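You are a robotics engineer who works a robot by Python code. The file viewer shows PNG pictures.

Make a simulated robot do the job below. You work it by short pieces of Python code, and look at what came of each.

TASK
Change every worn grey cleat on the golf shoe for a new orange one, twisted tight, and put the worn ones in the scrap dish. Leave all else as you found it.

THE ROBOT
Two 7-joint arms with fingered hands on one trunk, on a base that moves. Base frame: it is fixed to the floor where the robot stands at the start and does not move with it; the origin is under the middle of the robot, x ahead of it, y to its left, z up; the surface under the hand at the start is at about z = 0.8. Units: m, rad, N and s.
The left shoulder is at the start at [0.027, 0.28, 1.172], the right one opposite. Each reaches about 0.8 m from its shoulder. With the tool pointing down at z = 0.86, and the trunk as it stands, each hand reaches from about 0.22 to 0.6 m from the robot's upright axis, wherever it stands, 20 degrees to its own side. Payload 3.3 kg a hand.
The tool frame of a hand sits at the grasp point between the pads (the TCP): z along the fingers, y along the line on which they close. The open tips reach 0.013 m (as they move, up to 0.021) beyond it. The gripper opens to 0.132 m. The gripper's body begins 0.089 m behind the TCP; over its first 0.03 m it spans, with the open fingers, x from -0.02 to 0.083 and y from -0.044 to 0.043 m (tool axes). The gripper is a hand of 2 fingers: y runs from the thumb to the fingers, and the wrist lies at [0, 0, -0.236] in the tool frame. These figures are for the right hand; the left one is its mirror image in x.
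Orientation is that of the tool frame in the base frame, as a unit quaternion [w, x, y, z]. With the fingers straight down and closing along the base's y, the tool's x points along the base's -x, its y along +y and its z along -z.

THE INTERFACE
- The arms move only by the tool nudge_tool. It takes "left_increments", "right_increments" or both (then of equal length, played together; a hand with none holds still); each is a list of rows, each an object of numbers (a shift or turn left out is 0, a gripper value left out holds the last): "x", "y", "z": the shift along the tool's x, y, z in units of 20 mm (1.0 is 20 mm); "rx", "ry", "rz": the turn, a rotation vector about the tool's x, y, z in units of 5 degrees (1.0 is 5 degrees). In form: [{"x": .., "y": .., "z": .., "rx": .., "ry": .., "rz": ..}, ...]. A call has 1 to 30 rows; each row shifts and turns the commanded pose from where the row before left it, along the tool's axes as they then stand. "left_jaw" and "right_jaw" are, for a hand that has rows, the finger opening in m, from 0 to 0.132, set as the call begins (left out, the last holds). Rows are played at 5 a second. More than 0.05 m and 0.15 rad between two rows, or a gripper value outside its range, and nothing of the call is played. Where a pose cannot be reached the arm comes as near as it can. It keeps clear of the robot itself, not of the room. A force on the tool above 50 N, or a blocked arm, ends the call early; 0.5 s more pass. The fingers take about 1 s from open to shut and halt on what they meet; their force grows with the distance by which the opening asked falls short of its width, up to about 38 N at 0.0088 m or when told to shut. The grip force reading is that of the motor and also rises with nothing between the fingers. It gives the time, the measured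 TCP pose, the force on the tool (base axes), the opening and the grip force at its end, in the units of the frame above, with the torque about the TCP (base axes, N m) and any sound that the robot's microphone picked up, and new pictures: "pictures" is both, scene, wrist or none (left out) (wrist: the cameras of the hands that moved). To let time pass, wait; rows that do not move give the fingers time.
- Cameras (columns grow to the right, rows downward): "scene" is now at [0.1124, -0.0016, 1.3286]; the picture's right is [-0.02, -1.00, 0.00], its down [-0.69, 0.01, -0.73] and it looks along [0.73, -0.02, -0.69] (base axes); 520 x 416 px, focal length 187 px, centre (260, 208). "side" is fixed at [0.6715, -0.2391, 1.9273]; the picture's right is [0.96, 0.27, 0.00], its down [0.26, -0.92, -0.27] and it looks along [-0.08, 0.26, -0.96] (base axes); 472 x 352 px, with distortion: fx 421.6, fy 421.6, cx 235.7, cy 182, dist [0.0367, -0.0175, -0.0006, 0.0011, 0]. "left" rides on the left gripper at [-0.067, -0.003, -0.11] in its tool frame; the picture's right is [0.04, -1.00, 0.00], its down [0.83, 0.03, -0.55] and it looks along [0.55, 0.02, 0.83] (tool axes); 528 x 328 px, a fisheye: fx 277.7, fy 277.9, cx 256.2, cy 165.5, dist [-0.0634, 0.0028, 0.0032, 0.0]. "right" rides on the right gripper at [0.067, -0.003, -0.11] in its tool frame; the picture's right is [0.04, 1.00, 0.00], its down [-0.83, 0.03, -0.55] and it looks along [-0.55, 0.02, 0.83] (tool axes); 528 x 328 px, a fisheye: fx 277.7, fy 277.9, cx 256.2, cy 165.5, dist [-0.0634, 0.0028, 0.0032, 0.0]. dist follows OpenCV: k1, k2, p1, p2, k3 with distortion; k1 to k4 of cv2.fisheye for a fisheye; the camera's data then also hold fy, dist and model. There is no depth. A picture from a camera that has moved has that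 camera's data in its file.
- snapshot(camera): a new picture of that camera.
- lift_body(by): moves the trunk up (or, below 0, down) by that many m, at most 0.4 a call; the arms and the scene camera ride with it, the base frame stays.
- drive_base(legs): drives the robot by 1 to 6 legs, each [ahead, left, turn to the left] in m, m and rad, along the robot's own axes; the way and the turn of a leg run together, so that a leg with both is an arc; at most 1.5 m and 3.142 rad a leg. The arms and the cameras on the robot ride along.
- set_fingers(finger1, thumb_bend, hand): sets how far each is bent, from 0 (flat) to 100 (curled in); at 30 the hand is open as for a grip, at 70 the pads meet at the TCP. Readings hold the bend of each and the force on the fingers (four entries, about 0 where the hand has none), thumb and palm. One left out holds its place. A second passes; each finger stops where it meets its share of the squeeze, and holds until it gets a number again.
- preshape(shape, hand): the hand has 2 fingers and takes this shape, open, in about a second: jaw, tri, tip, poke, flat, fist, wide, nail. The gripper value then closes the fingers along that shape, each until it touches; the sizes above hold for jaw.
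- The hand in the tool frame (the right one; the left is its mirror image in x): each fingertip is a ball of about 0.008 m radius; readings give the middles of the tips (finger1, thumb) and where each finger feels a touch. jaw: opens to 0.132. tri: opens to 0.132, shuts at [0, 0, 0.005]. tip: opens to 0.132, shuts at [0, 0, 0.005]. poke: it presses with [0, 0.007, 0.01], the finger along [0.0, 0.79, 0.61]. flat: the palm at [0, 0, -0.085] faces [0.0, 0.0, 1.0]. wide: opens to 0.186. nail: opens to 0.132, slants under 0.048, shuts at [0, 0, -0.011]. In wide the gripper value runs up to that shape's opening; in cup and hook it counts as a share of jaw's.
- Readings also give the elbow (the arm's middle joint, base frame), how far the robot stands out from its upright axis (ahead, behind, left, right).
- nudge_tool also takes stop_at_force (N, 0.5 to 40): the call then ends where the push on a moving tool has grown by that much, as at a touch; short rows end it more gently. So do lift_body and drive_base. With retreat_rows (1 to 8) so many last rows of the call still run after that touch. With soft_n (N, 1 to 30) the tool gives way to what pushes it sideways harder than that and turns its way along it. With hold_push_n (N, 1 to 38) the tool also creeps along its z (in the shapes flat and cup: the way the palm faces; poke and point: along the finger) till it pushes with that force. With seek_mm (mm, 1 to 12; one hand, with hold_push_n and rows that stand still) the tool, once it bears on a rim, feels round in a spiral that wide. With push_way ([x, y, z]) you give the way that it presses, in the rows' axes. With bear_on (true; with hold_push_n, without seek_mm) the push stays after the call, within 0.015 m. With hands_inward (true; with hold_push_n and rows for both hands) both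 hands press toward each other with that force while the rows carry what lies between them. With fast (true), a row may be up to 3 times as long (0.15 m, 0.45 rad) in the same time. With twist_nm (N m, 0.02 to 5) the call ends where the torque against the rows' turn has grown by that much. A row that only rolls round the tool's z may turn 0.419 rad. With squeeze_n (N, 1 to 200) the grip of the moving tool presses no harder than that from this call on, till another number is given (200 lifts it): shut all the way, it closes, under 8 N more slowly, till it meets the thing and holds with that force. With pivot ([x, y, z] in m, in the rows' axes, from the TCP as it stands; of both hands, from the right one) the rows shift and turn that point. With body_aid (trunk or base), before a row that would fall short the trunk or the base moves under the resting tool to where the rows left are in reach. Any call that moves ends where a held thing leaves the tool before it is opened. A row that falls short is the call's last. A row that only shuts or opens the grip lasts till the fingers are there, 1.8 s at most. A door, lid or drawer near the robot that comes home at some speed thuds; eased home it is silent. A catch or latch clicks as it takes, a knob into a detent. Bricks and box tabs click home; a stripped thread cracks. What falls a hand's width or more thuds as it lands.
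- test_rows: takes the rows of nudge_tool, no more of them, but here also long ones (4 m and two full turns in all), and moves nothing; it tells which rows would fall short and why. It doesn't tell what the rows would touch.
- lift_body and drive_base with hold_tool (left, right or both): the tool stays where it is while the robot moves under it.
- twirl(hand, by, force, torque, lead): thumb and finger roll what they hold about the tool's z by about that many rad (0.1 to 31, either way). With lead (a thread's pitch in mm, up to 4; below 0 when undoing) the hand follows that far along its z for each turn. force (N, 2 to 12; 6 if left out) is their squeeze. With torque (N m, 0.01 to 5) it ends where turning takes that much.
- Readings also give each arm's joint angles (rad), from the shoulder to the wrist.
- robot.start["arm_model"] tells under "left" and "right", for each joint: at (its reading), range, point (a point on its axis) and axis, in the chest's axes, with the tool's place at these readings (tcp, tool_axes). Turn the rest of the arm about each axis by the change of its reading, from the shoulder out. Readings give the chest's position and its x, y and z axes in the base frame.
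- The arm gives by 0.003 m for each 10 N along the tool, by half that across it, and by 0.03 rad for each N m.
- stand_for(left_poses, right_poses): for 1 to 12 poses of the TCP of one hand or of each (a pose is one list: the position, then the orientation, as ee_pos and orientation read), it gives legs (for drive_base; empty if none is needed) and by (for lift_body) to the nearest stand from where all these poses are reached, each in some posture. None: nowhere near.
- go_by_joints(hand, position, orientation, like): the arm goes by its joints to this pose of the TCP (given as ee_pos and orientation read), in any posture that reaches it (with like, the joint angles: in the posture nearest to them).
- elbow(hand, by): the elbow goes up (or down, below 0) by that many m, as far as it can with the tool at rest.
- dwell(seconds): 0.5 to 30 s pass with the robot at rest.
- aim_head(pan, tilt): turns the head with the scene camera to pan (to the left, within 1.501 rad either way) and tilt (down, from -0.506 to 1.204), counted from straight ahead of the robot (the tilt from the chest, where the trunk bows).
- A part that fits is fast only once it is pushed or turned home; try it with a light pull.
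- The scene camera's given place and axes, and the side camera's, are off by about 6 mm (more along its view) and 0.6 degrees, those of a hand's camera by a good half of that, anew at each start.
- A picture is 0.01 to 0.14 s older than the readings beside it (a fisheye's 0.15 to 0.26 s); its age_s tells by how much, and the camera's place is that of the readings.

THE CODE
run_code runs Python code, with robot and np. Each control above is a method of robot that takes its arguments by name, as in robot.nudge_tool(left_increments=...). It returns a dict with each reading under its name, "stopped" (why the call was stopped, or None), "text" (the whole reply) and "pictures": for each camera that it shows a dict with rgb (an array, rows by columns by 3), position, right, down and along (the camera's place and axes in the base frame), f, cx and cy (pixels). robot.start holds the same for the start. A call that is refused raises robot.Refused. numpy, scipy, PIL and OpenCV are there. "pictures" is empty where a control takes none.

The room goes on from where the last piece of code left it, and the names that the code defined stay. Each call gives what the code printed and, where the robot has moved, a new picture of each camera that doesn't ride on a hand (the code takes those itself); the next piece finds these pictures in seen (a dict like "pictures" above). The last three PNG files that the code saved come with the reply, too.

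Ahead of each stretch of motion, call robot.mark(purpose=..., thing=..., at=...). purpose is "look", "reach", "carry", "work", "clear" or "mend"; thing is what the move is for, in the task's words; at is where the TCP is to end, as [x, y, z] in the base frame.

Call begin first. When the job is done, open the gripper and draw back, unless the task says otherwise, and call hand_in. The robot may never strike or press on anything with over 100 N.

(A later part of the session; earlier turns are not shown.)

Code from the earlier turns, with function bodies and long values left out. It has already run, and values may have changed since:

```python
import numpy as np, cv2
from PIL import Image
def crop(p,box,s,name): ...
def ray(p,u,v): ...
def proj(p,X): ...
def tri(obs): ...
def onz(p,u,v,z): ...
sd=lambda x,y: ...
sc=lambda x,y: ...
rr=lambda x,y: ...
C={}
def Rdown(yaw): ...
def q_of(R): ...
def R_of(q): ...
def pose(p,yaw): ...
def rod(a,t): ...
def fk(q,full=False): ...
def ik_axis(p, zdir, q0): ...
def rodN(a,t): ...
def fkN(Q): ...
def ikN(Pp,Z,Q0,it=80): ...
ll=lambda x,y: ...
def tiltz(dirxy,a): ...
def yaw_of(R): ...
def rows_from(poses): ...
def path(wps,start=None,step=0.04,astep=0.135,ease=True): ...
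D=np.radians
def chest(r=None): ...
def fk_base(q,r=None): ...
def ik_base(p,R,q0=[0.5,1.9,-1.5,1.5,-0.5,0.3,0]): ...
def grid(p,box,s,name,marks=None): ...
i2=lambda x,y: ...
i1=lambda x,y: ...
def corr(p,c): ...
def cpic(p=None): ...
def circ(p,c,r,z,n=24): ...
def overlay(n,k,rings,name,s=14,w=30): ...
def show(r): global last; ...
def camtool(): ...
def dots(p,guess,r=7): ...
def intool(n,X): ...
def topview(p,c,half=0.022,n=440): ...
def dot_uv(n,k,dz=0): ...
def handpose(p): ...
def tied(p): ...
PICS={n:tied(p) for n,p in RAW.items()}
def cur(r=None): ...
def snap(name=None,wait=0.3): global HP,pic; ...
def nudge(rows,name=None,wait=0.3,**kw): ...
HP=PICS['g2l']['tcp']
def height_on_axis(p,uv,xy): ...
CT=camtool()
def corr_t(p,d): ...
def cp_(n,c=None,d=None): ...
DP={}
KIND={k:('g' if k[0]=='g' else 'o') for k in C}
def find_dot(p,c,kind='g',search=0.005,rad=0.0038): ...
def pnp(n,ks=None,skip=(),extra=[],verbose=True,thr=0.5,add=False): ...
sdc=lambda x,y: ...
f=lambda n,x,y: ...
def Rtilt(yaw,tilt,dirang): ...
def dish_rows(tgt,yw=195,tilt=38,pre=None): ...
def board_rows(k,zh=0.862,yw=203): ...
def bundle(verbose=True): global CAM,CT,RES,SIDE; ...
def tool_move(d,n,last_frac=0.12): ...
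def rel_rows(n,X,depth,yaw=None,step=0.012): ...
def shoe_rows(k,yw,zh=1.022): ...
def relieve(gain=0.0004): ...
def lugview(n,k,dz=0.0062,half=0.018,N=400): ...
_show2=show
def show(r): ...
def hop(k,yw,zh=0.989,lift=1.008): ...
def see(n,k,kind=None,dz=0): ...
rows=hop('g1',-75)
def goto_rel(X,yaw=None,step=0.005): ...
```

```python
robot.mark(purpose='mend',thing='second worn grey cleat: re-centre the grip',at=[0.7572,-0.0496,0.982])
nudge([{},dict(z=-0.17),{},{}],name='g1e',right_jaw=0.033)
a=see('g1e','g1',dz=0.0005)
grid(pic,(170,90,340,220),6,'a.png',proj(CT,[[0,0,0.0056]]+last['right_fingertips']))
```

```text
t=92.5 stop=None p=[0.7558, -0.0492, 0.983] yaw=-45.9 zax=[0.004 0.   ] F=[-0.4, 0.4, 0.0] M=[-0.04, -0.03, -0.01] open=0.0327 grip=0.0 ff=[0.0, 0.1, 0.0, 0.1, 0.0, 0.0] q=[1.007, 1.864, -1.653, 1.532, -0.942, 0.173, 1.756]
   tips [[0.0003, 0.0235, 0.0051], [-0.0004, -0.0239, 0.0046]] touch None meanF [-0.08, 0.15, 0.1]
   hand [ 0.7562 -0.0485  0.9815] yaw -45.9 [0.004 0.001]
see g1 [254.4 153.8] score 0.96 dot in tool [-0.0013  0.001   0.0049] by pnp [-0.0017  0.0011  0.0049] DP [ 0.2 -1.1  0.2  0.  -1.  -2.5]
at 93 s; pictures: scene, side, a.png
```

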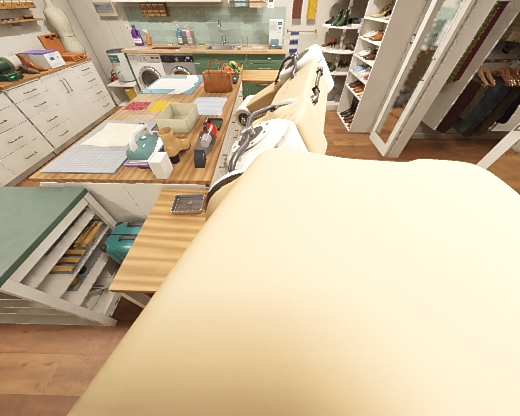

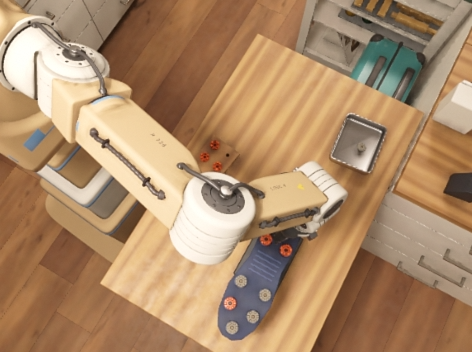

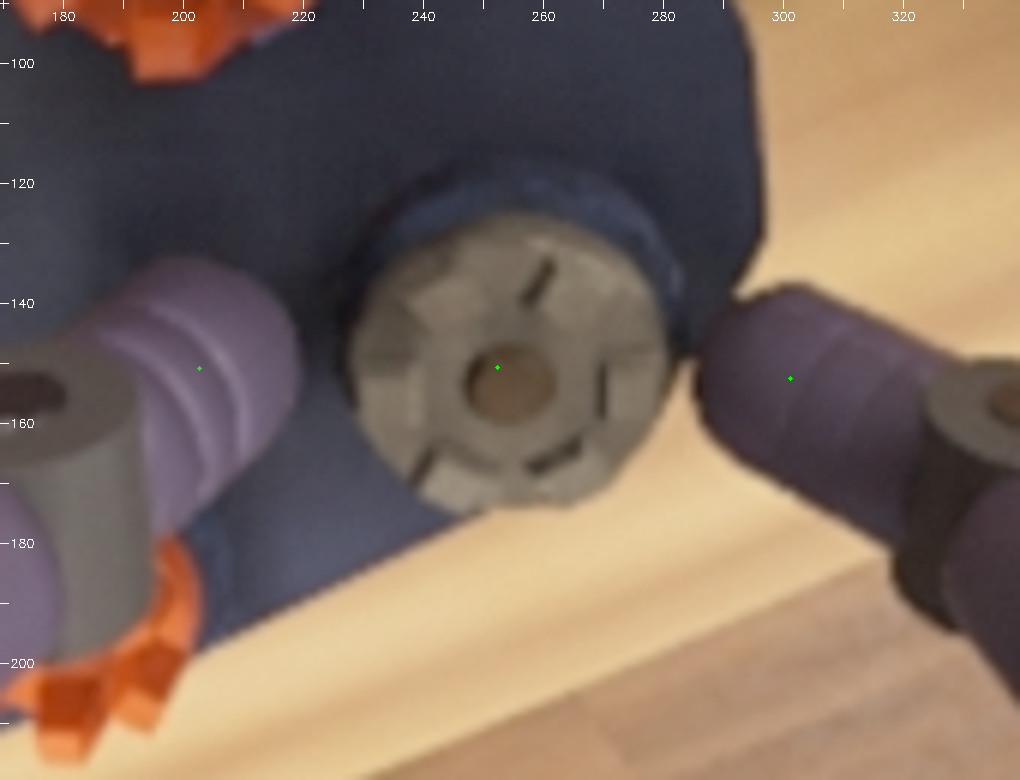

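```python
robot.mark(purpose='work',thing='second worn grey cleat: unscrew it',at=[0.7572,-0.0496,0.988])
nudge([dict(x=-0.04,y=0.05,z=-0.015)]+[{}]*3,name='g1f',right_jaw=0.0,squeeze_n=22)
print(last["right joints allow a turn about the tool's z of"])
def unscrew(total,name):
    n=int(np.ceil((total-12)/20));a=[12]+[(total-12)/n]*n
    try:
        nudge([dict(rz=-x/5,z=-x*0.00002/0.02) for x in a],name=name)
    except robot.Refused as e:
        print('refused',e)
        nudge([dict(rz=-x/5) for x in a],name=name,hold_push_n=1.2,push_way=[0,0,-1])
if last['right_grip_force']>15:
    unscrew(272,'g1g')
grid(pic,(170,90,340,220),6,'a.png',proj(CT,[[0,0,0.0056]]+last['right_fingertips']))
```

```text
t=93.8 stop=None p=[0.7567, -0.049, 0.9816] yaw=-45.9 zax=[0.003 0.003] F=[0.2, 0.4, 0.7] M=[0.02, -0.02, -0.04] open=0.0222 grip=22.0 ff=[20.0, 0.1, 0.0, 0.1, 19.8, 0.0] q=[1.007, 1.859, -1.651, 1.524, -0.944, 0.176, 1.754]
   tips [[-0.0002, 0.0175, 0.0043], [-0.0001, -0.0179, 0.004]] touch [[0.0004, 0.0125, 0.005], [-0.0014, -0.0128, 0.0047]] meanF [0.04, 0.16, 0.13]
   hand [ 0.7577 -0.0486  0.982 ] yaw -46.0 [ 0.004 -0.001]
[1.396, -5.585]
t=97.2 stop=None p=[0.7537, -0.0528, 0.986] yaw=-133.6 zax=[-0.008 -0.008] F=[-5.3, -4.9, -0.2] M=[-0.04, 0.02, 0.02] open=0.021 grip=21.8 ff=[16.8, 0.0, 0.1, 0.0, 16.8, 0.0] q=[0.166, 1.922, -1.225, 1.592, -0.525, 0.332, -2.768]
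   tips [[-0.0004, 0.0148, 0.0033], [-0.0004, -0.0171, 0.0041]] touch [[0.0007, 0.0103, 0.0059], [0.0004, -0.0122, 0.0065]] meanF None
   hand [ 0.7555 -0.0521  0.9853] yaw -133.8 [-0.009 -0.009]
at 97 s; pictures: scene, side, a.png
```

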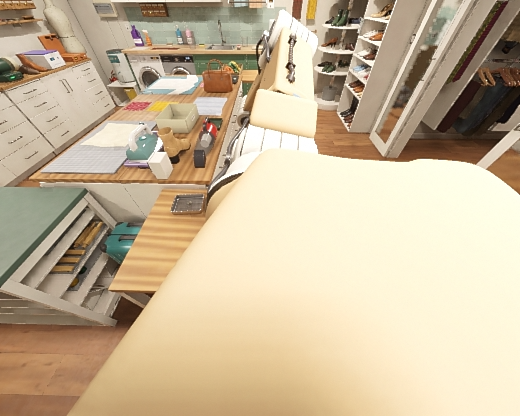

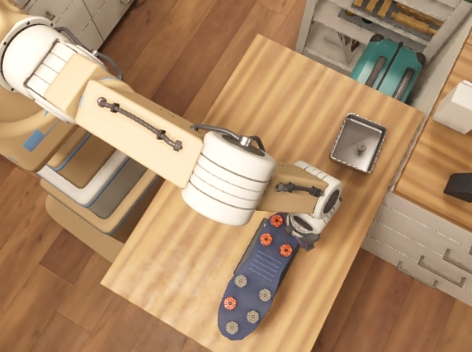

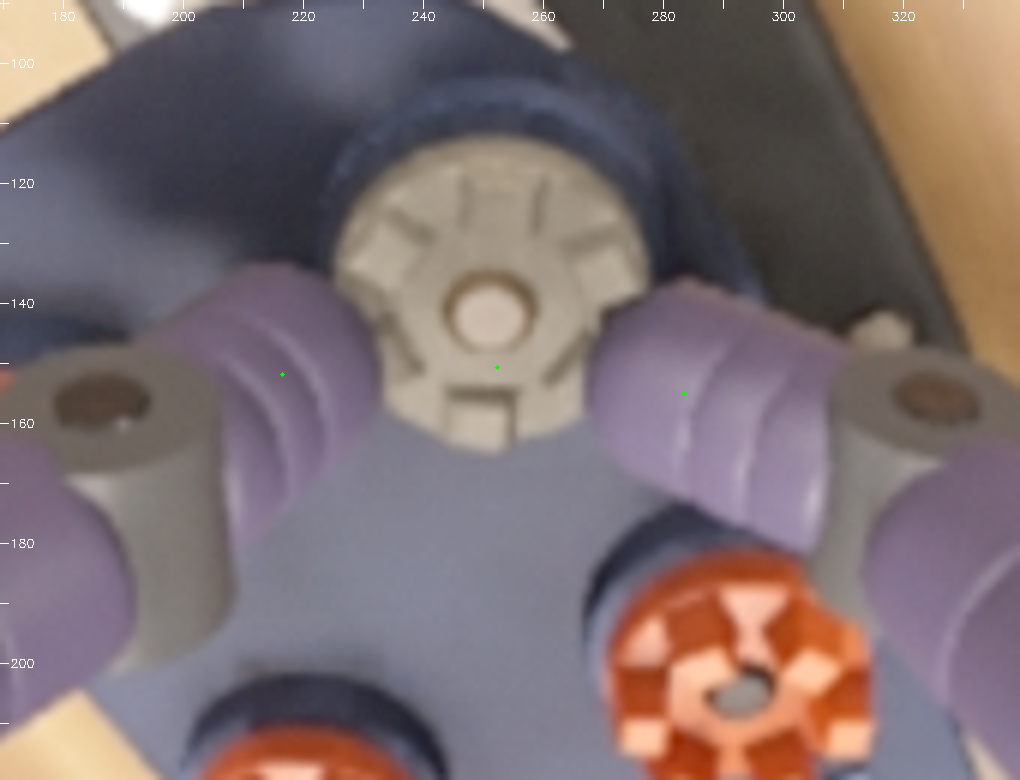

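```python
r=robot.dwell(seconds=0.5);show(r);snap('g1h')
pnp('g1h',skip=['g1'])
uv,s=find_dot(cp_('g1h'),C['g1']+[0,0,.003]);h=height_on_axis(cp_('g1h'),uv,C['g1'][:2]);print(uv,s,h,intool('g1h',np.r_[C['g1'][:2],h[0]]).round(4))
for n in ('g1b','g1e','g1f'):
    pnp(n,skip=['g1'],verbose=False);uv,s=find_dot(cp_(n),C['g1']);print(n,np.round(height_on_axis(cp_(n),uv,C['g1'][:2]),4))
crop(pic,(0,0,528,328),2.5,'b.png')
Image.fromarray(np.hstack([lugview('g1b','g1',0.001),lugview('g1e','g1',0.0015),lugview('g1h','g1',h[0]-C['g1'][2]+0.001)])).save('a.png')
```

```text
t=97.7 stop=None p=[0.7537, -0.0528, 0.9862] yaw=-133.3 zax=[-0.006 -0.007] F=[-5.9, -5.1, -1.2] M=[-0.07, 0.03, 0.0] open=0.0209 grip=22.0 ff=[16.8, 0.0, 0.0, 0.1, 16.6, 0.1] q=[0.166, 1.923, -1.225, 1.593, -0.524, 0.33, -2.77]
   tips [[-0.0004, 0.0148, 0.0033], [-0.0004, -0.0171, 0.0041]] touch [[0.0008, 0.0107, 0.0062], [0.0012, -0.0121, 0.0064]] meanF [-5.73, -5.94, -1.05]
   hand [ 0.7555 -0.0519  0.9858] yaw -133.5 [-0.007 -0.007]
pnp [-0.   0.1 -0.1 -0.1 -0.8 -7.1] {'o2': ([-0.0, -0.1], 0.51), 'g3': ([0.1, 0.2], 0.85)}
[251.34849757 141.45526283] 0.640183687210083 (np.float64(0.9764403693156027), np.float64(0.0002248471696926687)) [ 0.0029 -0.0005  0.0094]
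g1b [9.751e-01 3.000e-04]
g1e [9.757e-01 1.000e-04]
g1f [9.752e-01 1.000e-04]
at 98 s; pictures: scene, side, b.png, a.png
```

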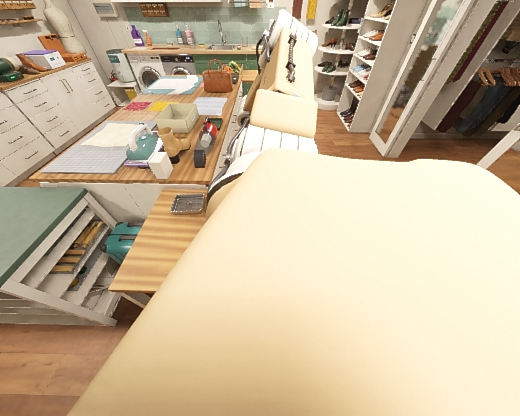

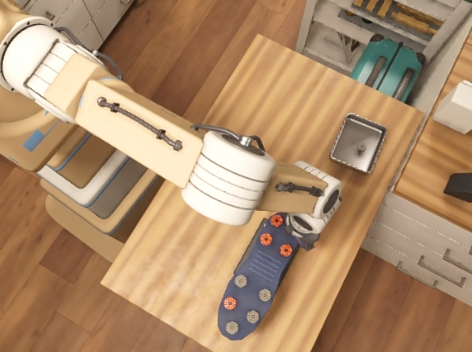

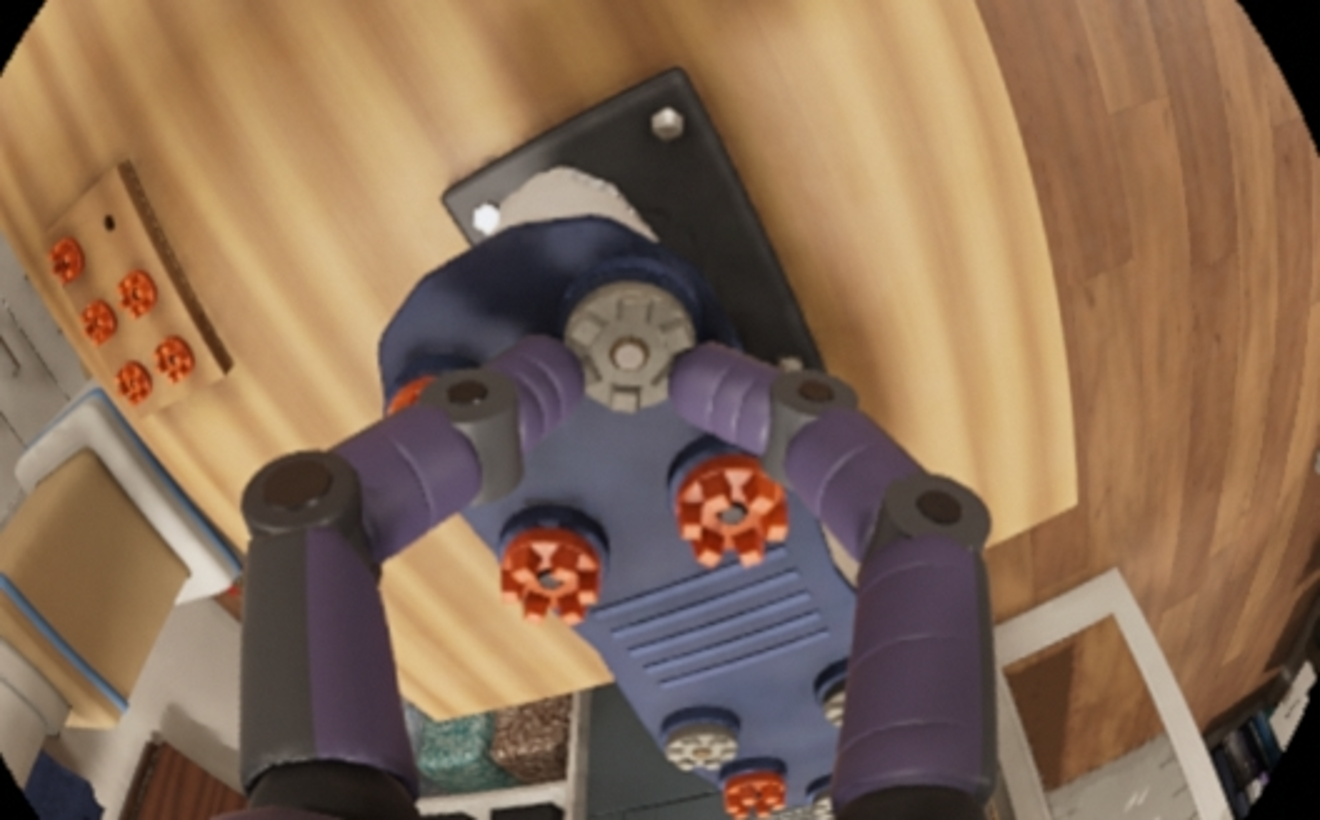

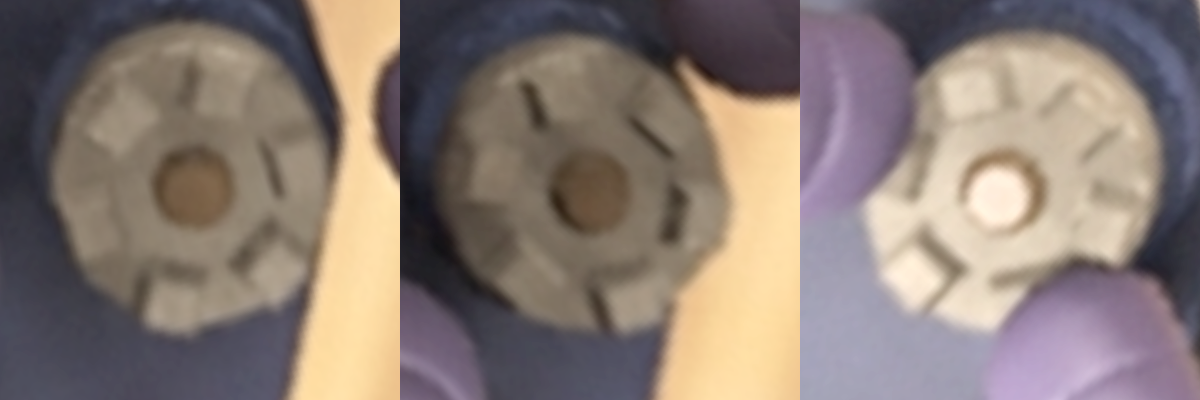

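```python
def ringview(n,k,hs=(0.0,),w=42,s=5,gain=None):
    p=cp_(n);u,v=proj(p,C[k])[0];box=(int(u)-w,int(v)-w-8,int(u)+w,int(v)+w-8)
    im=np.array(Image.fromarray(p['rgb']).crop(box).resize((2*w*s,2*w*s),Image.BICUBIC)).astype(float);im=(255*np.clip(im/170,0,1)**0.7).astype(np.uint8).copy()
    for r,z,col in [(0.015,0.9715,(255,255,0)),(0.015,0.9662,(0,255,255))]:
        for m in circ(p,C[k],r,z,36): cv2.circle(im,(int((m[0]-box[0]+.5)*s),int((m[1]-box[1]+.5)*s)),1,col,-1)
    for z in (0.9757,0.9777,0.9797,0.9817):
        m=proj(p,np.r_[C[k][:2],z])[0];cv2.circle(im,(int((m[0]-box[0]+.5)*s),int((m[1]-box[1]+.5)*s)),1,(255,0,0),-1)
    cv2.putText(im,n,(5,15),0,0.5,(255,255,255),1);return im
K0=dict(KIND)
for n in ['g2o','g2u','g2v','g2s','s3']: pnp(n,skip=['g2'],verbose=False)
Image.fromarray(np.vstack([np.hstack([ringview('g1b','g1'),ringview('g1e','g1'),ringview('g1h','g1')]),np.hstack([ringview('g2o','g2'),ringview('g2s','g2'),ringview('g2v','g2')])])).save('a.png')
```

```text
at 98 s; pictures: a.png
```

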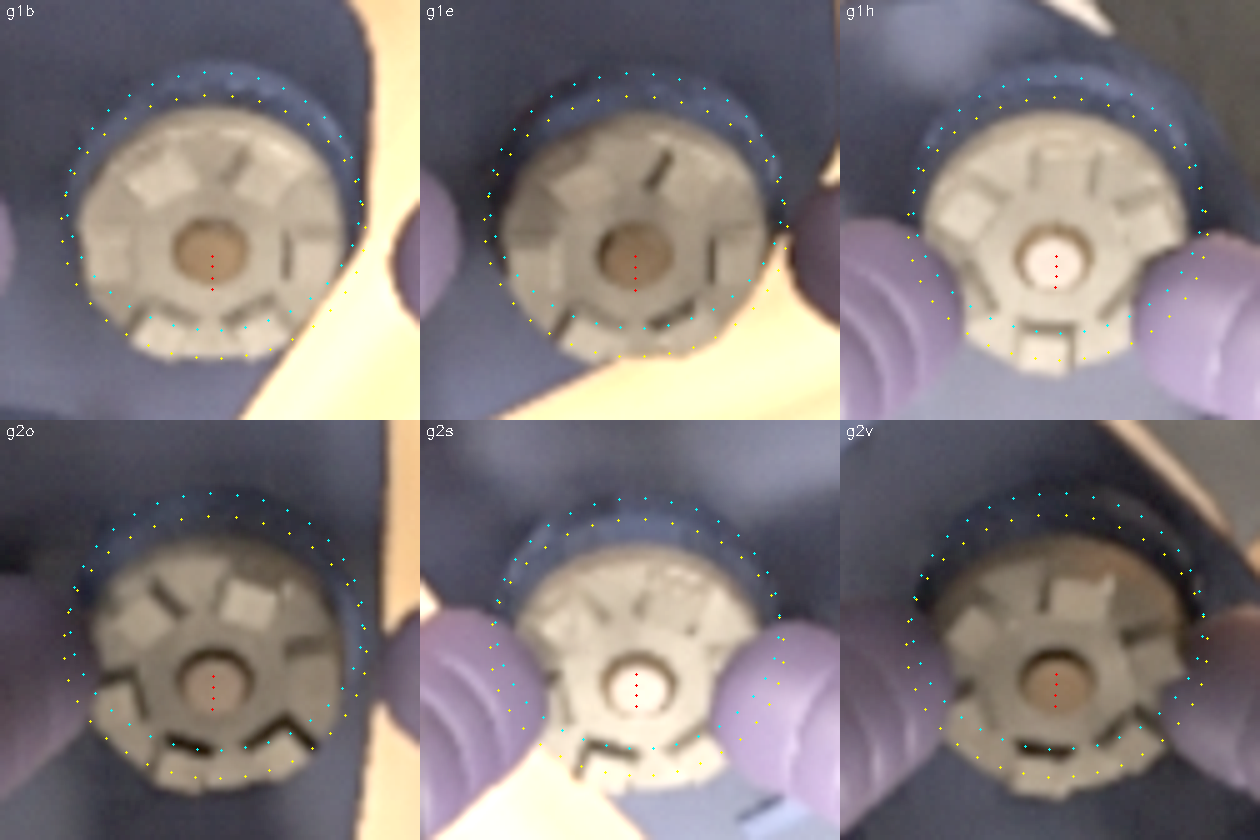

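```python
robot.mark(purpose='mend',thing='second worn grey cleat: take it at the rim again',at=[0.7572,-0.0496,0.983])
nudge([{},{}]+[dict(rz=4.2)]*4+[dict(rz=2.5),dict(rz=1,z=0.12),dict(z=0.1),{},{}],name='g1i',right_jaw=0.033)
a=see('g1i','g1',dz=0.0015)
grid(pic,(170,90,340,220),6,'a.png',proj(CT,[[0,0,0.0056]]+last['right_fingertips']))
```

```text
t=101.5 stop=None p=[0.757, -0.0494, 0.983] yaw=124.5 zax=[-0.002  0.001] F=[-0.7, -0.7, -1.4] M=[-0.02, 0.03, -0.03] open=0.033 grip=0.2 ff=[0.0, 0.1, 0.0, 0.1, 0.0, 0.0] q=[0.461, 1.881, -1.36, 1.562, -0.688, 0.286, -1.086]
   tips [[-0.0002, 0.0238, 0.0043], [-0.0001, -0.0253, 0.004]] touch None meanF [-0.24, 0.74, -0.11]
   hand [ 0.7575 -0.0507  0.982 ] yaw 124.5 [-0.006  0.001]
see g1 [250.  154.3] score 0.95 dot in tool [-0.0014 -0.0011  0.0045] by pnp [-0.0015 -0.001   0.0045] DP [ 0.5  0.5 -0.  -2.9  1.6 -1.9]
at 102 s; pictures: scene, side, a.png
```

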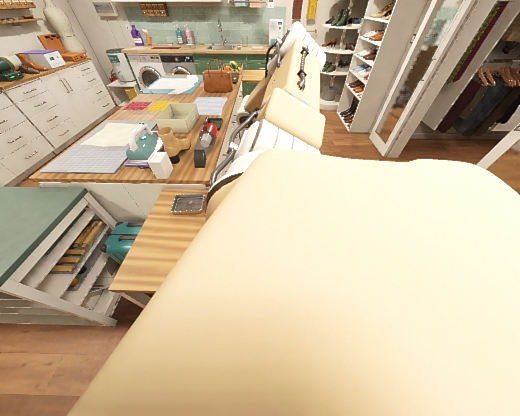

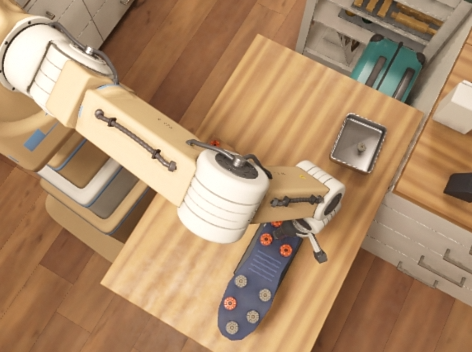

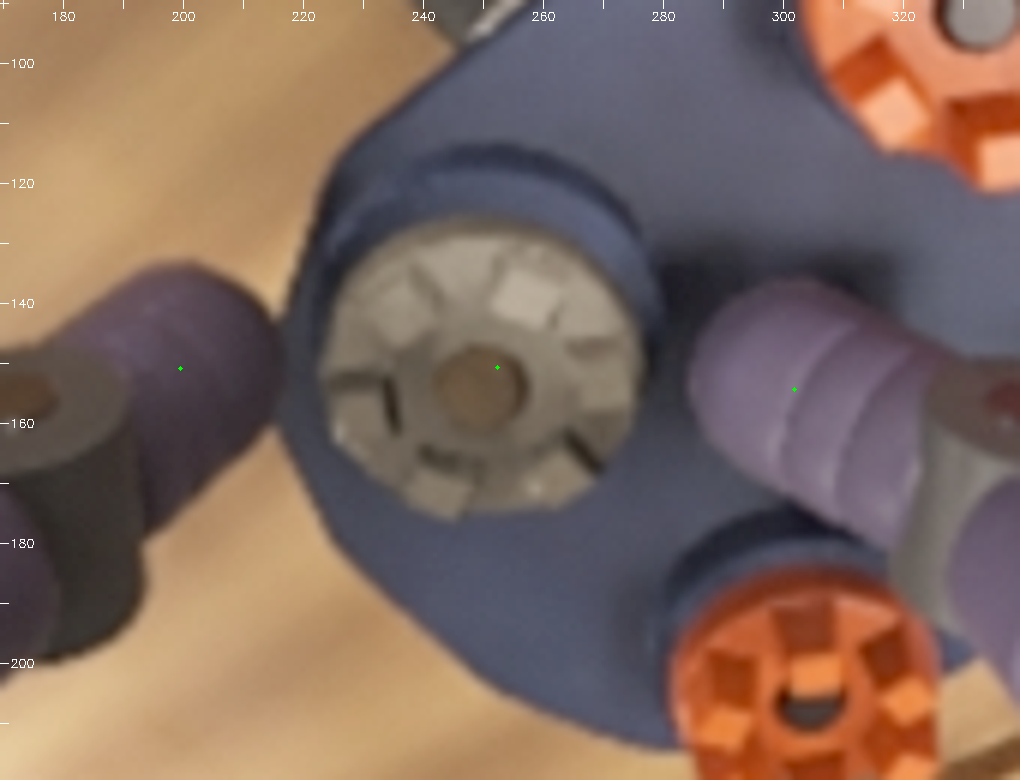

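```python
robot.mark(purpose='work',thing='second worn grey cleat: unscrew and draw out',at=[0.7572,-0.0496,1.0])
nudge([dict(x=-0.03,y=-0.055)]+[{}]*3,name='g1j',right_jaw=0.0,squeeze_n=22)
if last['right_grip_force']>15:
    nudge([dict(rz=-3)]*6,name='g1k',hold_push_n=1.5,push_way=[0,0,-1])
    nudge([dict(z=-0.2)]*4,name='g1l',stop_at_force=4)
grid(pic,(170,90,340,220),6,'a.png',proj(CT,[[0,0,0.0056]]+last['right_fingertips']))
```

```text
t=102.8 stop=None p=[0.7574, -0.0482, 0.9832] yaw=124.6 zax=[-0.002  0.001] F=[0.6, -0.6, -0.6] M=[-0.03, 0.0, -0.04] open=0.021 grip=21.9 ff=[20.5, 0.0, 0.0, 0.0, 20.0, 0.1] q=[0.459, 1.878, -1.354, 1.557, -0.693, 0.288, -1.087]
   tips [[-0.0001, 0.0176, 0.0054], [0.0, -0.0169, 0.0043]] touch [[0.0001, 0.0127, 0.0053], [0.0, -0.0115, 0.0041]] meanF [0.06, -0.02, 0.55]
   hand [ 0.7594 -0.0503  0.9826] yaw 124.7 [-0.005 -0.   ]
t=104.4 stop=None p=[0.7577, -0.0488, 0.9866] yaw=-145.3 zax=[-0.004 -0.001] F=[-0.5, 0.5, -0.8] M=[-0.01, 0.03, 0.0] open=0.021 grip=22.2 ff=[20.0, 0.0, 0.1, 0.0, 20.1, 0.1] q=[0.12, 1.925, -1.199, 1.588, -0.496, 0.337, -2.546]
   tips [[-0.0001, 0.0176, 0.0054], [0.0, -0.0169, 0.0043]] touch [[0.0001, 0.013, 0.0051], [0.0, -0.0118, 0.0037]] meanF None
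   hand [ 0.7599 -0.0474  0.9865] yaw -145.4 [-0.003 -0.003]
t=105.6 stop=None p=[0.7585, -0.0472, 1.0025] yaw=-145.7 zax=[0. 0.] F=[0.2, 0.2, -0.4] M=[0.02, 0.03, -0.03] open=0.021 grip=22.0 ff=[20.0, 0.0, 0.1, 0.0, 20.0, 0.0] q=[0.131, 1.972, -1.194, 1.618, -0.506, 0.356, -2.536]
   tips [[-0.0001, 0.0176, 0.0054], [0.0, -0.0169, 0.0043]] touch [[0.0, 0.0126, 0.0049], [-0.0003, -0.0119, 0.0033]] meanF None
   hand [ 0.7584 -0.0478  1.0016] yaw -145.7 [-0.002 -0.002]
at 106 s; pictures: scene, side, a.png
```

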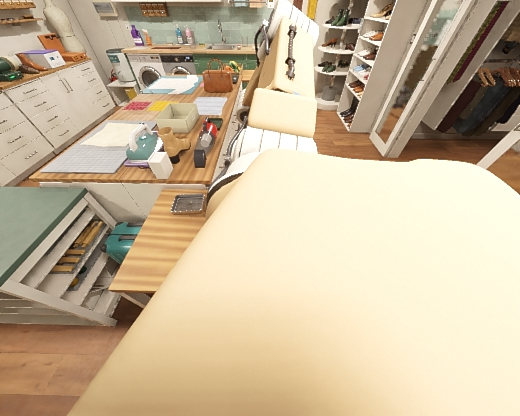

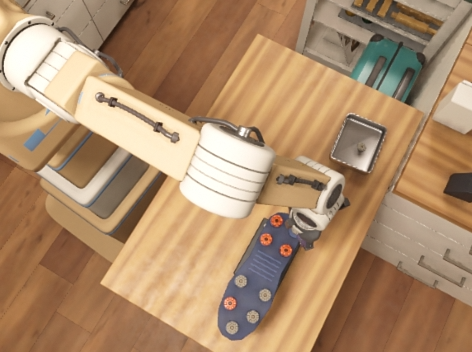

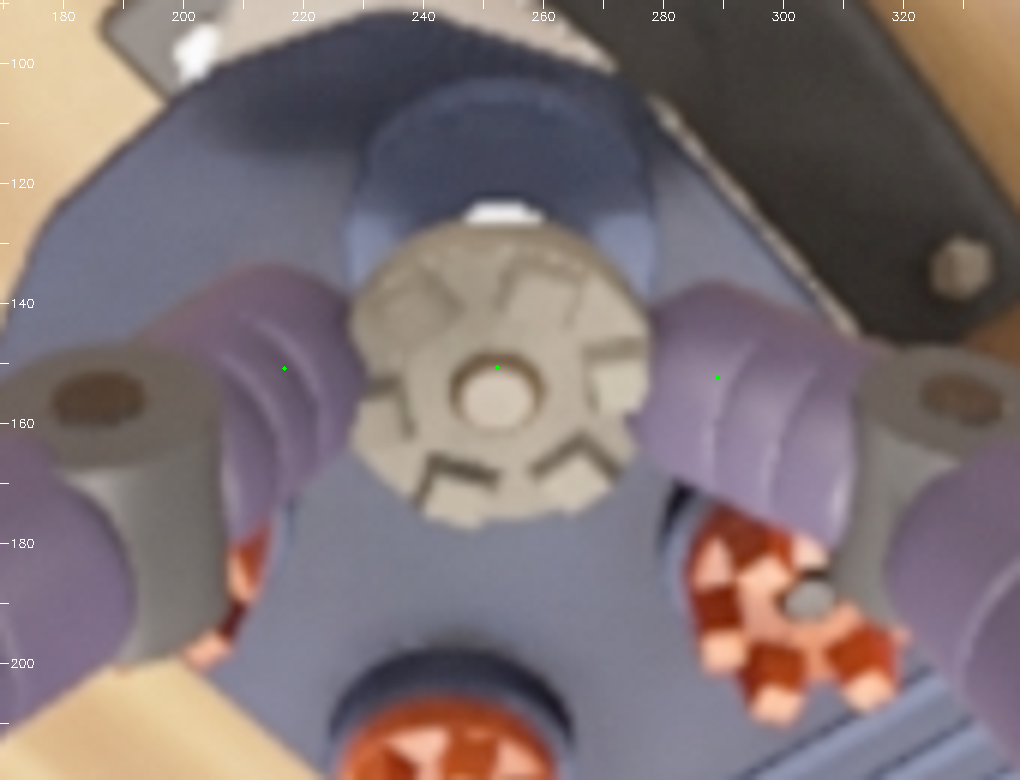

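```python
KIND['g1']=None
def to_dish(tgts,name,via=None):
    p,R=cur()
    for tgt in tgts:
        tgt=np.array(tgt);Rt=Rtilt(D(195),D(38),D(28))
        w=[(np.r_[p[:2]+[0.002,0.008],max(p[2],1.012)],R)]+(via or [])+[([0.765,0.05,1.012],Rtilt(D(200),D(10),D(28))),([tgt[0]-0.02,tgt[1]-0.025,0.887],Rt),(tgt,Rt)]
        rows=path(w);t=robot.test_rows(right_increments=rows)['text']
        if 'every row' in t: break
        print(tgt,t[:200])
    else: return False
    robot.mark(purpose='carry',thing='worn grey cleat to the scrap dish',at=[float(v) for v in tgt])
    nudge(rows,name=name);return last['stopped'] is None
def to_board(k,name):
    rows=board_rows(k,zh=0.845);t=robot.test_rows(right_increments=rows)['text']
    if 'every row' not in t: print(t);return False
    p,R=cur()
    robot.mark(purpose='clear',thing='worn grey cleat in the scrap dish',at=[float(v) for v in p+[-0.022,-0.014,0.055]])
    nudge([{},{}],name=name+'d',right_jaw=0.038);crop(pic,(80,0,420,310),3,'c.png')
    robot.mark(purpose='reach',thing='new orange cleat',at=[float(C[k][0]),float(C[k][1]),0.828])
    nudge(rows+[{},{}],name=name);return last['stopped'] is None
if to_dish([[0.85,0.275,0.833],[0.848,0.268,0.833]],'d2') and np.linalg.norm(last['right_force'])<3:
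    if to_board('n5','b5'):
        a=see('b5','n5')
        crop(pic,(0,0,528,328),2.5,'b.png')
```

```text
t=108.9 stop=None p=[0.8478, 0.2757, 0.8342] yaw=-168.2 zax=[0.539 0.295] F=[0.2, 1.0, 0.2] M=[-0.02, 0.01, -0.02] open=0.0207 grip=22.6 ff=[20.1, 0.0, 0.0, 0.0, 20.1, 0.0] q=[0.569, 0.826, -0.984, 0.682, -0.262, -0.354, -2.766]
   tips [[-0.0001, 0.0176, 0.0054], [0.0, -0.0169, 0.0043]] touch [[-0.0006, 0.0138, 0.0047], [-0.0002, -0.0113, 0.0042]] meanF None
   hand [0.8495 0.275  0.834 ] yaw -168.3 [0.543 0.291]
t=110.1 stop=None p=[0.8479, 0.2754, 0.8343] yaw=-168.2 zax=[0.539 0.295] F=[0.6, 0.1, -0.2] M=[-0.02, -0.01, 0.01] open=0.0389 grip=0.0 ff=[0.0, 0.0, 0.0, 0.0, 0.0, 0.0] q=[0.569, 0.826, -0.984, 0.682, -0.262, -0.354, -2.766]
   tips [[0.0003, 0.0267, 0.0046], [0.0001, -0.0279, 0.0052]] touch None meanF [-0.23, -0.16, 0.05]
   hand [0.8496 0.2747 0.8341] yaw -168.3 [0.543 0.291]
t=113.7 stop=None p=[0.5225, 0.0966, 0.8447] yaw=-156.8 zax=[0.002 0.   ] F=[0.0, -0.1, 0.1] M=[0.05, 0.01, -0.01] open=0.0389 grip=0.1 ff=[0.1, 0.0, 0.0, 0.0, 0.1, 0.0] q=[0.236, 1.23, -1.059, 1.983, -0.915, -0.614, -1.89]
   tips [[0.0003, 0.0267, 0.0046], [0.0001, -0.0279, 0.0052]] touch None meanF [-0.11, 0.08, 0.02]
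   hand [0.5244 0.0961 0.8454] yaw -156.7 [ 0.002 -0.   ]
see n5 [250.1 128.4] score 0.74 dot in tool [ 0.0017 -0.0016  0.026 ] by pnp [ 0.0014 -0.0008  0.026 ] DP [-2.2 -0.6  2.5  0.8  0.6 -9.4]
at 114 s; pictures: scene, side, c.png, b.png
```

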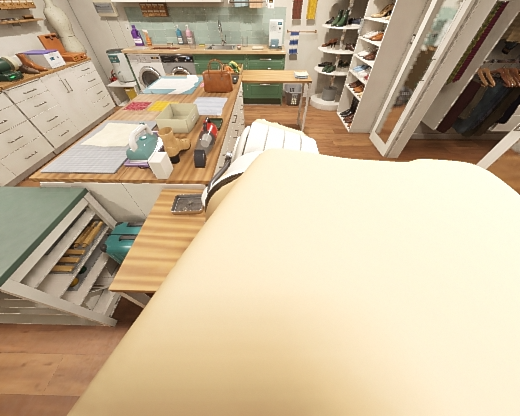

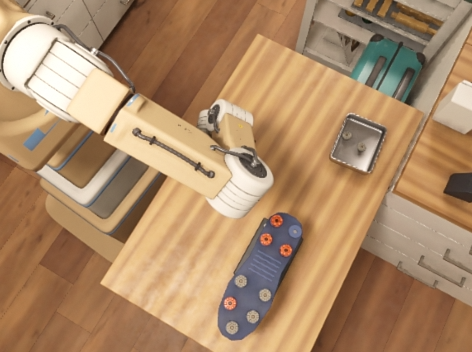

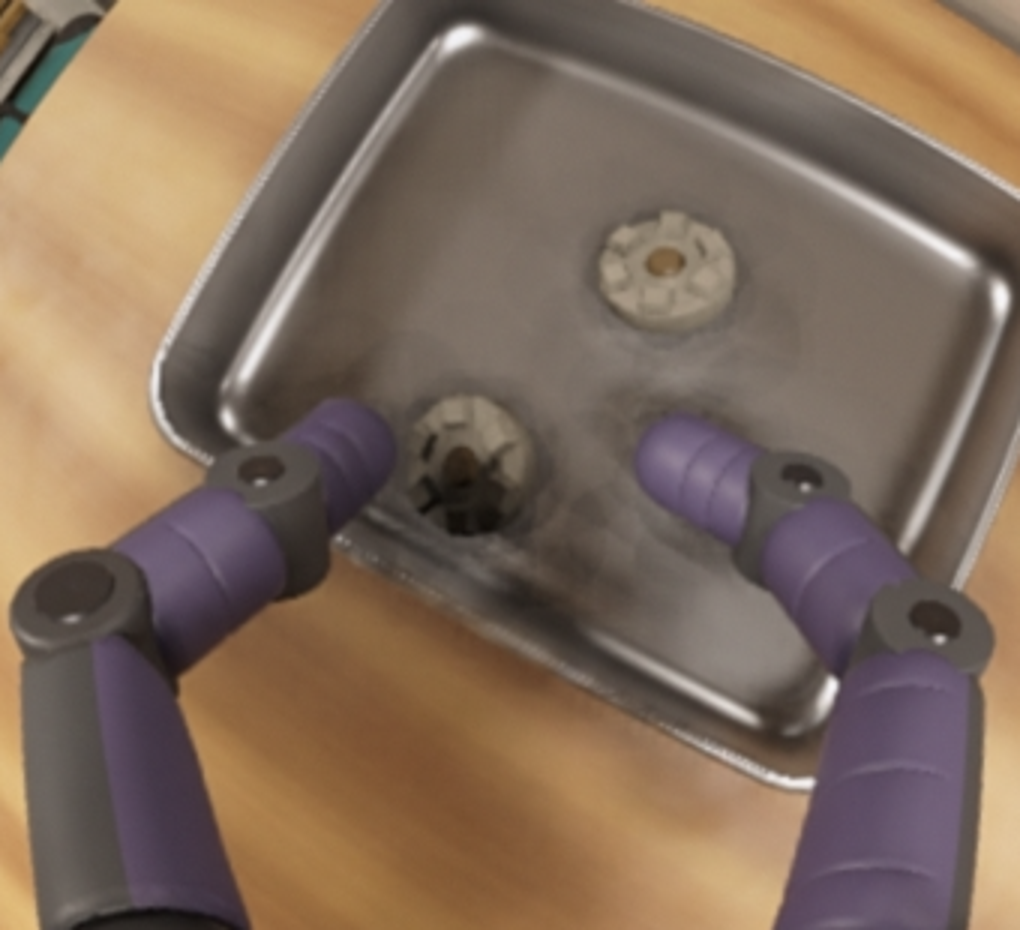

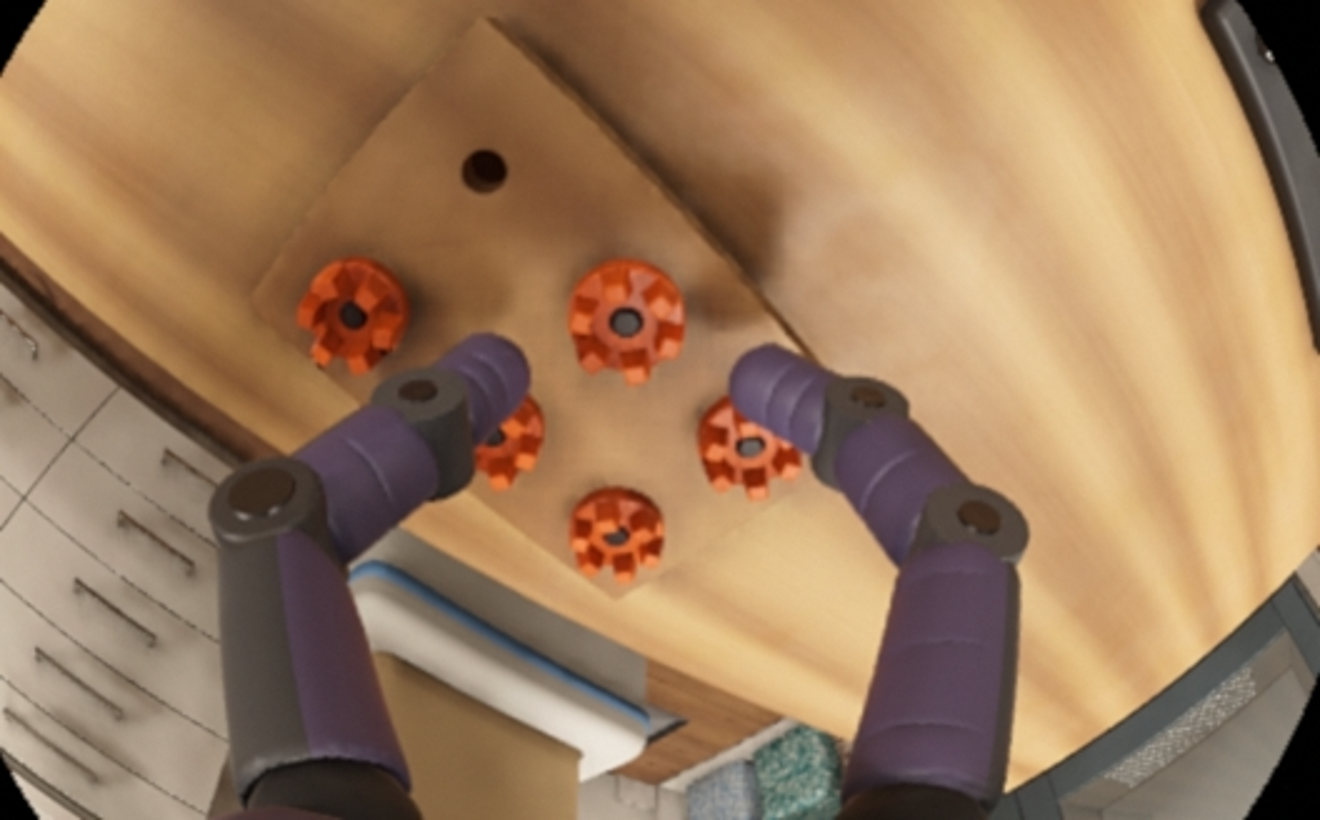

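```python
ZB=0.8192
p=cpic(PICS['b5'])
for k,xy in dict(n5=(626,322),n3=(352,315),n4=(751,447),n1=(617,535)).items():
    g=onz(p,xy[0]/2.5-.5,xy[1]/2.5-.5,ZB);print(k,g.round(4),C[k].round(4));C[k]=g
C['n2']=np.r_[(C['n1'][:2]+C['n3'][:2])/2,ZB]
def see_b(n,k):
    p=cpic(PICS[n]);uv,s=find_dot(p,C[k],'o');g=onz(p,*uv,ZB);t,R=PICS[n]['tcp'];a=R.inv().apply(g-t)
    print('see',k,uv.round(1),'score %.2f'%s,'in tool',a.round(4));return g,a
def pick(k,n):
    g,a=see_b(n,k);p,R=cur()
    nudge(goto_rel(np.r_[g[:2],0.8278],step=0.008)+[{},{}],name=n+'a',right_jaw=0.035)
    g,a=see_b(n+'a',k)
    if np.abs(a[:2]).max()>0.004: print('off centre');return False
    Fz=last['right_mean force'][2];dz=0 if Fz>0.8 else min(0.0015,max(0,HP[0][2]-0.8275))
    nudge([dict(x=(a[0]+0.0003)/0.02,y=a[1]/0.02,z=dz/0.02)]+[{}]*4,name=n+'b',right_jaw=0.0,squeeze_n=22)
    see_b(n+'b',k)
    grid(pic,(170,90,340,220),6,'a.png',proj(CT,[[0,0,0.009]]+last['right_fingertips']))
    return last['right_grip_force']>15 and last['right_opening']<0.027
ok=pick('n5','b5');print(ok)
```

```text
n5 [0.5253 0.0983 0.8192] [0.5231 0.0971 0.8169]
n3 [0.5011 0.1566 0.8192] [0.4979 0.1565 0.8163]
n4 [0.5082 0.0567 0.8192] [0.5055 0.0559 0.816 ]
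n1 [0.4674 0.074  0.8192] [0.464  0.073  0.8161]
see n5 [250.1 128.7] score 0.74 in tool [ 0.0014 -0.0016  0.0262]
t=115.0 stop=None p=[0.5238, 0.0988, 0.8288] yaw=-156.8 zax=[0.002 0.   ] F=[0.0, -0.9, 3.1] M=[-0.03, 0.0, -0.02] open=0.0354 grip=0.2 ff=[2.9, 0.0, 0.1, 0.0, 1.2, 0.1] q=[0.225, 1.19, -1.07, 1.909, -0.869, -0.611, -1.953]
   tips [[0.0004, 0.0255, 0.0049], [0.0, -0.0259, 0.0042]] touch [[-0.001, 0.0245, 0.0148], [-0.0003, -0.0285, 0.0143]] meanF [0.18, -0.21, 2.91]
   hand [0.5242 0.0984 0.8287] yaw -156.7 [ 0.001 -0.001]
see n5 [252.4 150.5] score 0.79 in tool [-0.0022 -0.      0.0095]
t=116.2 stop=None p=[0.5218, 0.0985, 0.8278] yaw=-156.8 zax=[0.002 0.   ] F=[0.3, 0.5, 0.7] M=[0.03, 0.0, -0.01] open=0.0217 grip=22.2 ff=[16.3, 0.0, 0.0, 0.0, 17.3, 0.1] q=[0.22, 1.192, -1.072, 1.913, -0.862, -0.613, -1.953]
   tips [[0.0002, 0.0179, 0.0043], [0.0002, -0.0168, 0.0032]] touch [[-0.0006, 0.0135, 0.0049], [0.0004, -0.0111, 0.0052]] meanF [-0.1, 0.31, 2.43]
   hand [0.5248 0.098  0.8276] yaw -156.8 [ 0.002 -0.   ]
see n5 [253.8 148.1] score 0.76 in tool [-0.0002  0.0006  0.0084]
True
at 116 s; pictures: scene, side, a.png
```

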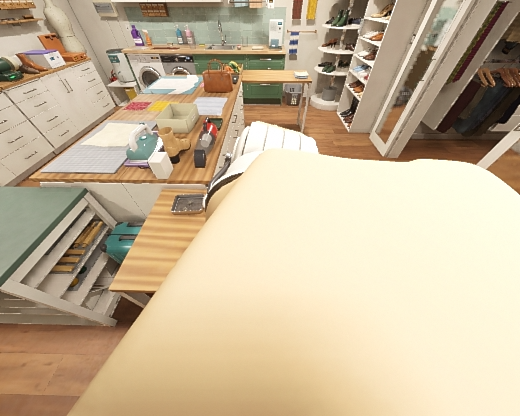

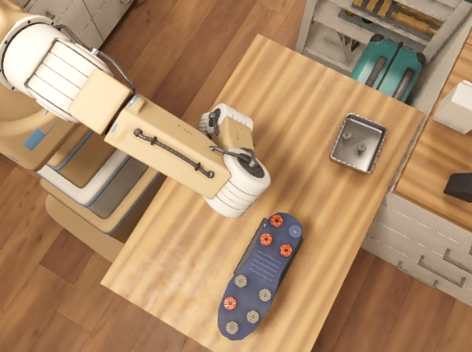

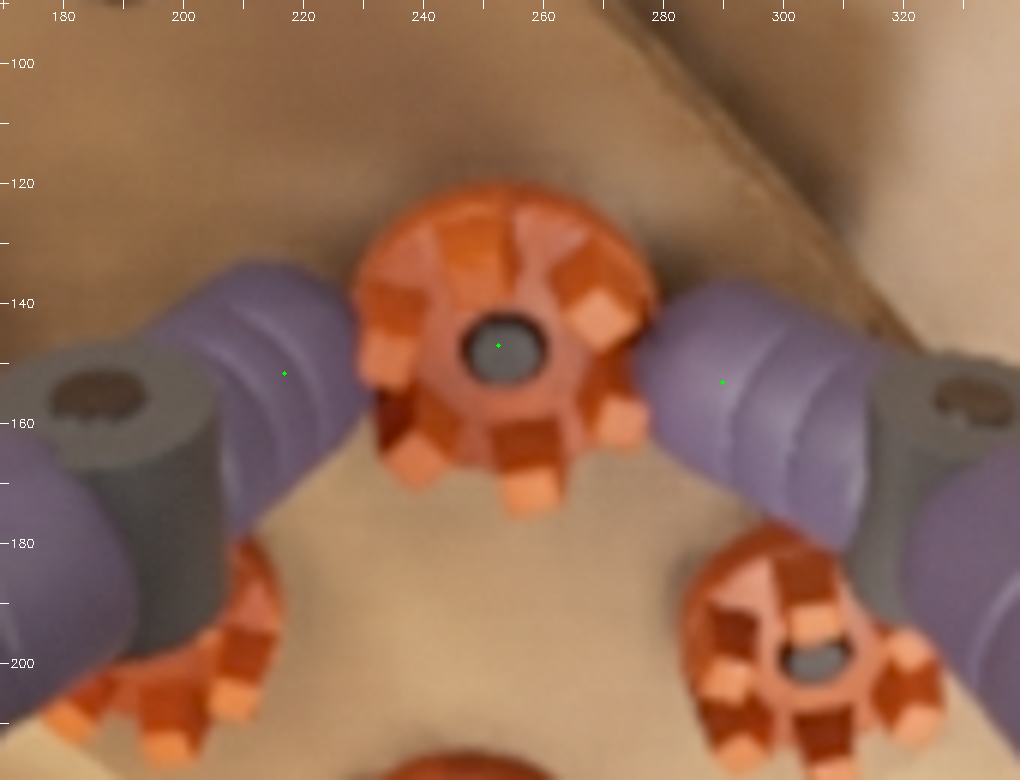

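```python
KIND['n5']=None
def to_shoe(k,yw,name,zh=1.0):
    p,R=cur();c=C[k];y0=np.degrees(yaw_of(R))%360
    v=np.array([0.645,0.01]);dv=(c[:2]-v)/np.linalg.norm(c[:2]-v)
    first=[dict(z=-0.25),dict(z=-0.6)];st=(p+[0,0,0.017],R)
    w=[(p+[0.004,-0.002,0.05],R),([max(p[0]+0.04,0.565),p[1]-0.025,0.95],Rdown(D(y0+(yw-y0)*0.3))),([v[0],v[1],1.022],Rdown(D(y0+(yw-y0)*0.6))),(np.r_[c[:2]-dv*0.012,1.02],Rdown(D(yw))),(np.r_[c[:2],zh],Rdown(D(yw)))]
    rows=first+path(w,start=st);t=robot.test_rows(right_increments=rows)['text']
    if 'every row' not in t: print(t);return False
    robot.mark(purpose='carry',thing='new orange cleat to the empty socket',at=[float(c[0]),float(c[1]),0.988])
    nudge(rows+[{},{},{}],name=name)
    pnp(name,skip=[k]);s=intool(name,np.r_[c[:2],0.9715])
    uv,sc_=find_dot(CT|{'rgb':pic['rgb']},np.array([0,0,0.0088]),'o');h=onz(CT,*uv,0.0088)
    print('socket in tool',s.round(4),'held',uv.round(1),h.round(4))
    grid(pic,(170,70,340,200),6,'a.png',np.vstack([circ(cp_(name),c,0.015,0.9715),circ(cp_(name),c,0.015,0.9662)]))
    return s,h
res=to_shoe('g1',225,'s6')
```

```text
t=119.8 stop=None p=[0.7564, -0.0506, 0.9973] yaw=-135.3 zax=[0. 0.] F=[-0.4, -0.6, 0.5] M=[-0.03, -0.01, 0.02] open=0.0215 grip=21.8 ff=[18.4, 0.0, 0.0, 0.1, 18.4, 0.0] q=[0.251, 1.946, -1.257, 1.614, -0.571, 0.325, -2.761]
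   tips [[0.0002, 0.0179, 0.0043], [-0.001, -0.0159, 0.0042]] touch [[-0.0003, 0.0133, 0.0053], [0.0, -0.011, 0.0049]] meanF [0.15, 0.06, -0.1]
   hand [ 0.757  -0.0503  0.9966] yaw -135.2 [-0.001 -0.002]
pnp [ 0.   0.2 -0.  -0.1 -0.1 -7.7] {'g3': ([0.0, 0.0], 0.83)}
socket in tool [ 0.0007 -0.0005  0.0251] held [253.8 147.7] [-0.0002  0.0006  0.0088]
at 120 s; pictures: scene, side, a.png
```

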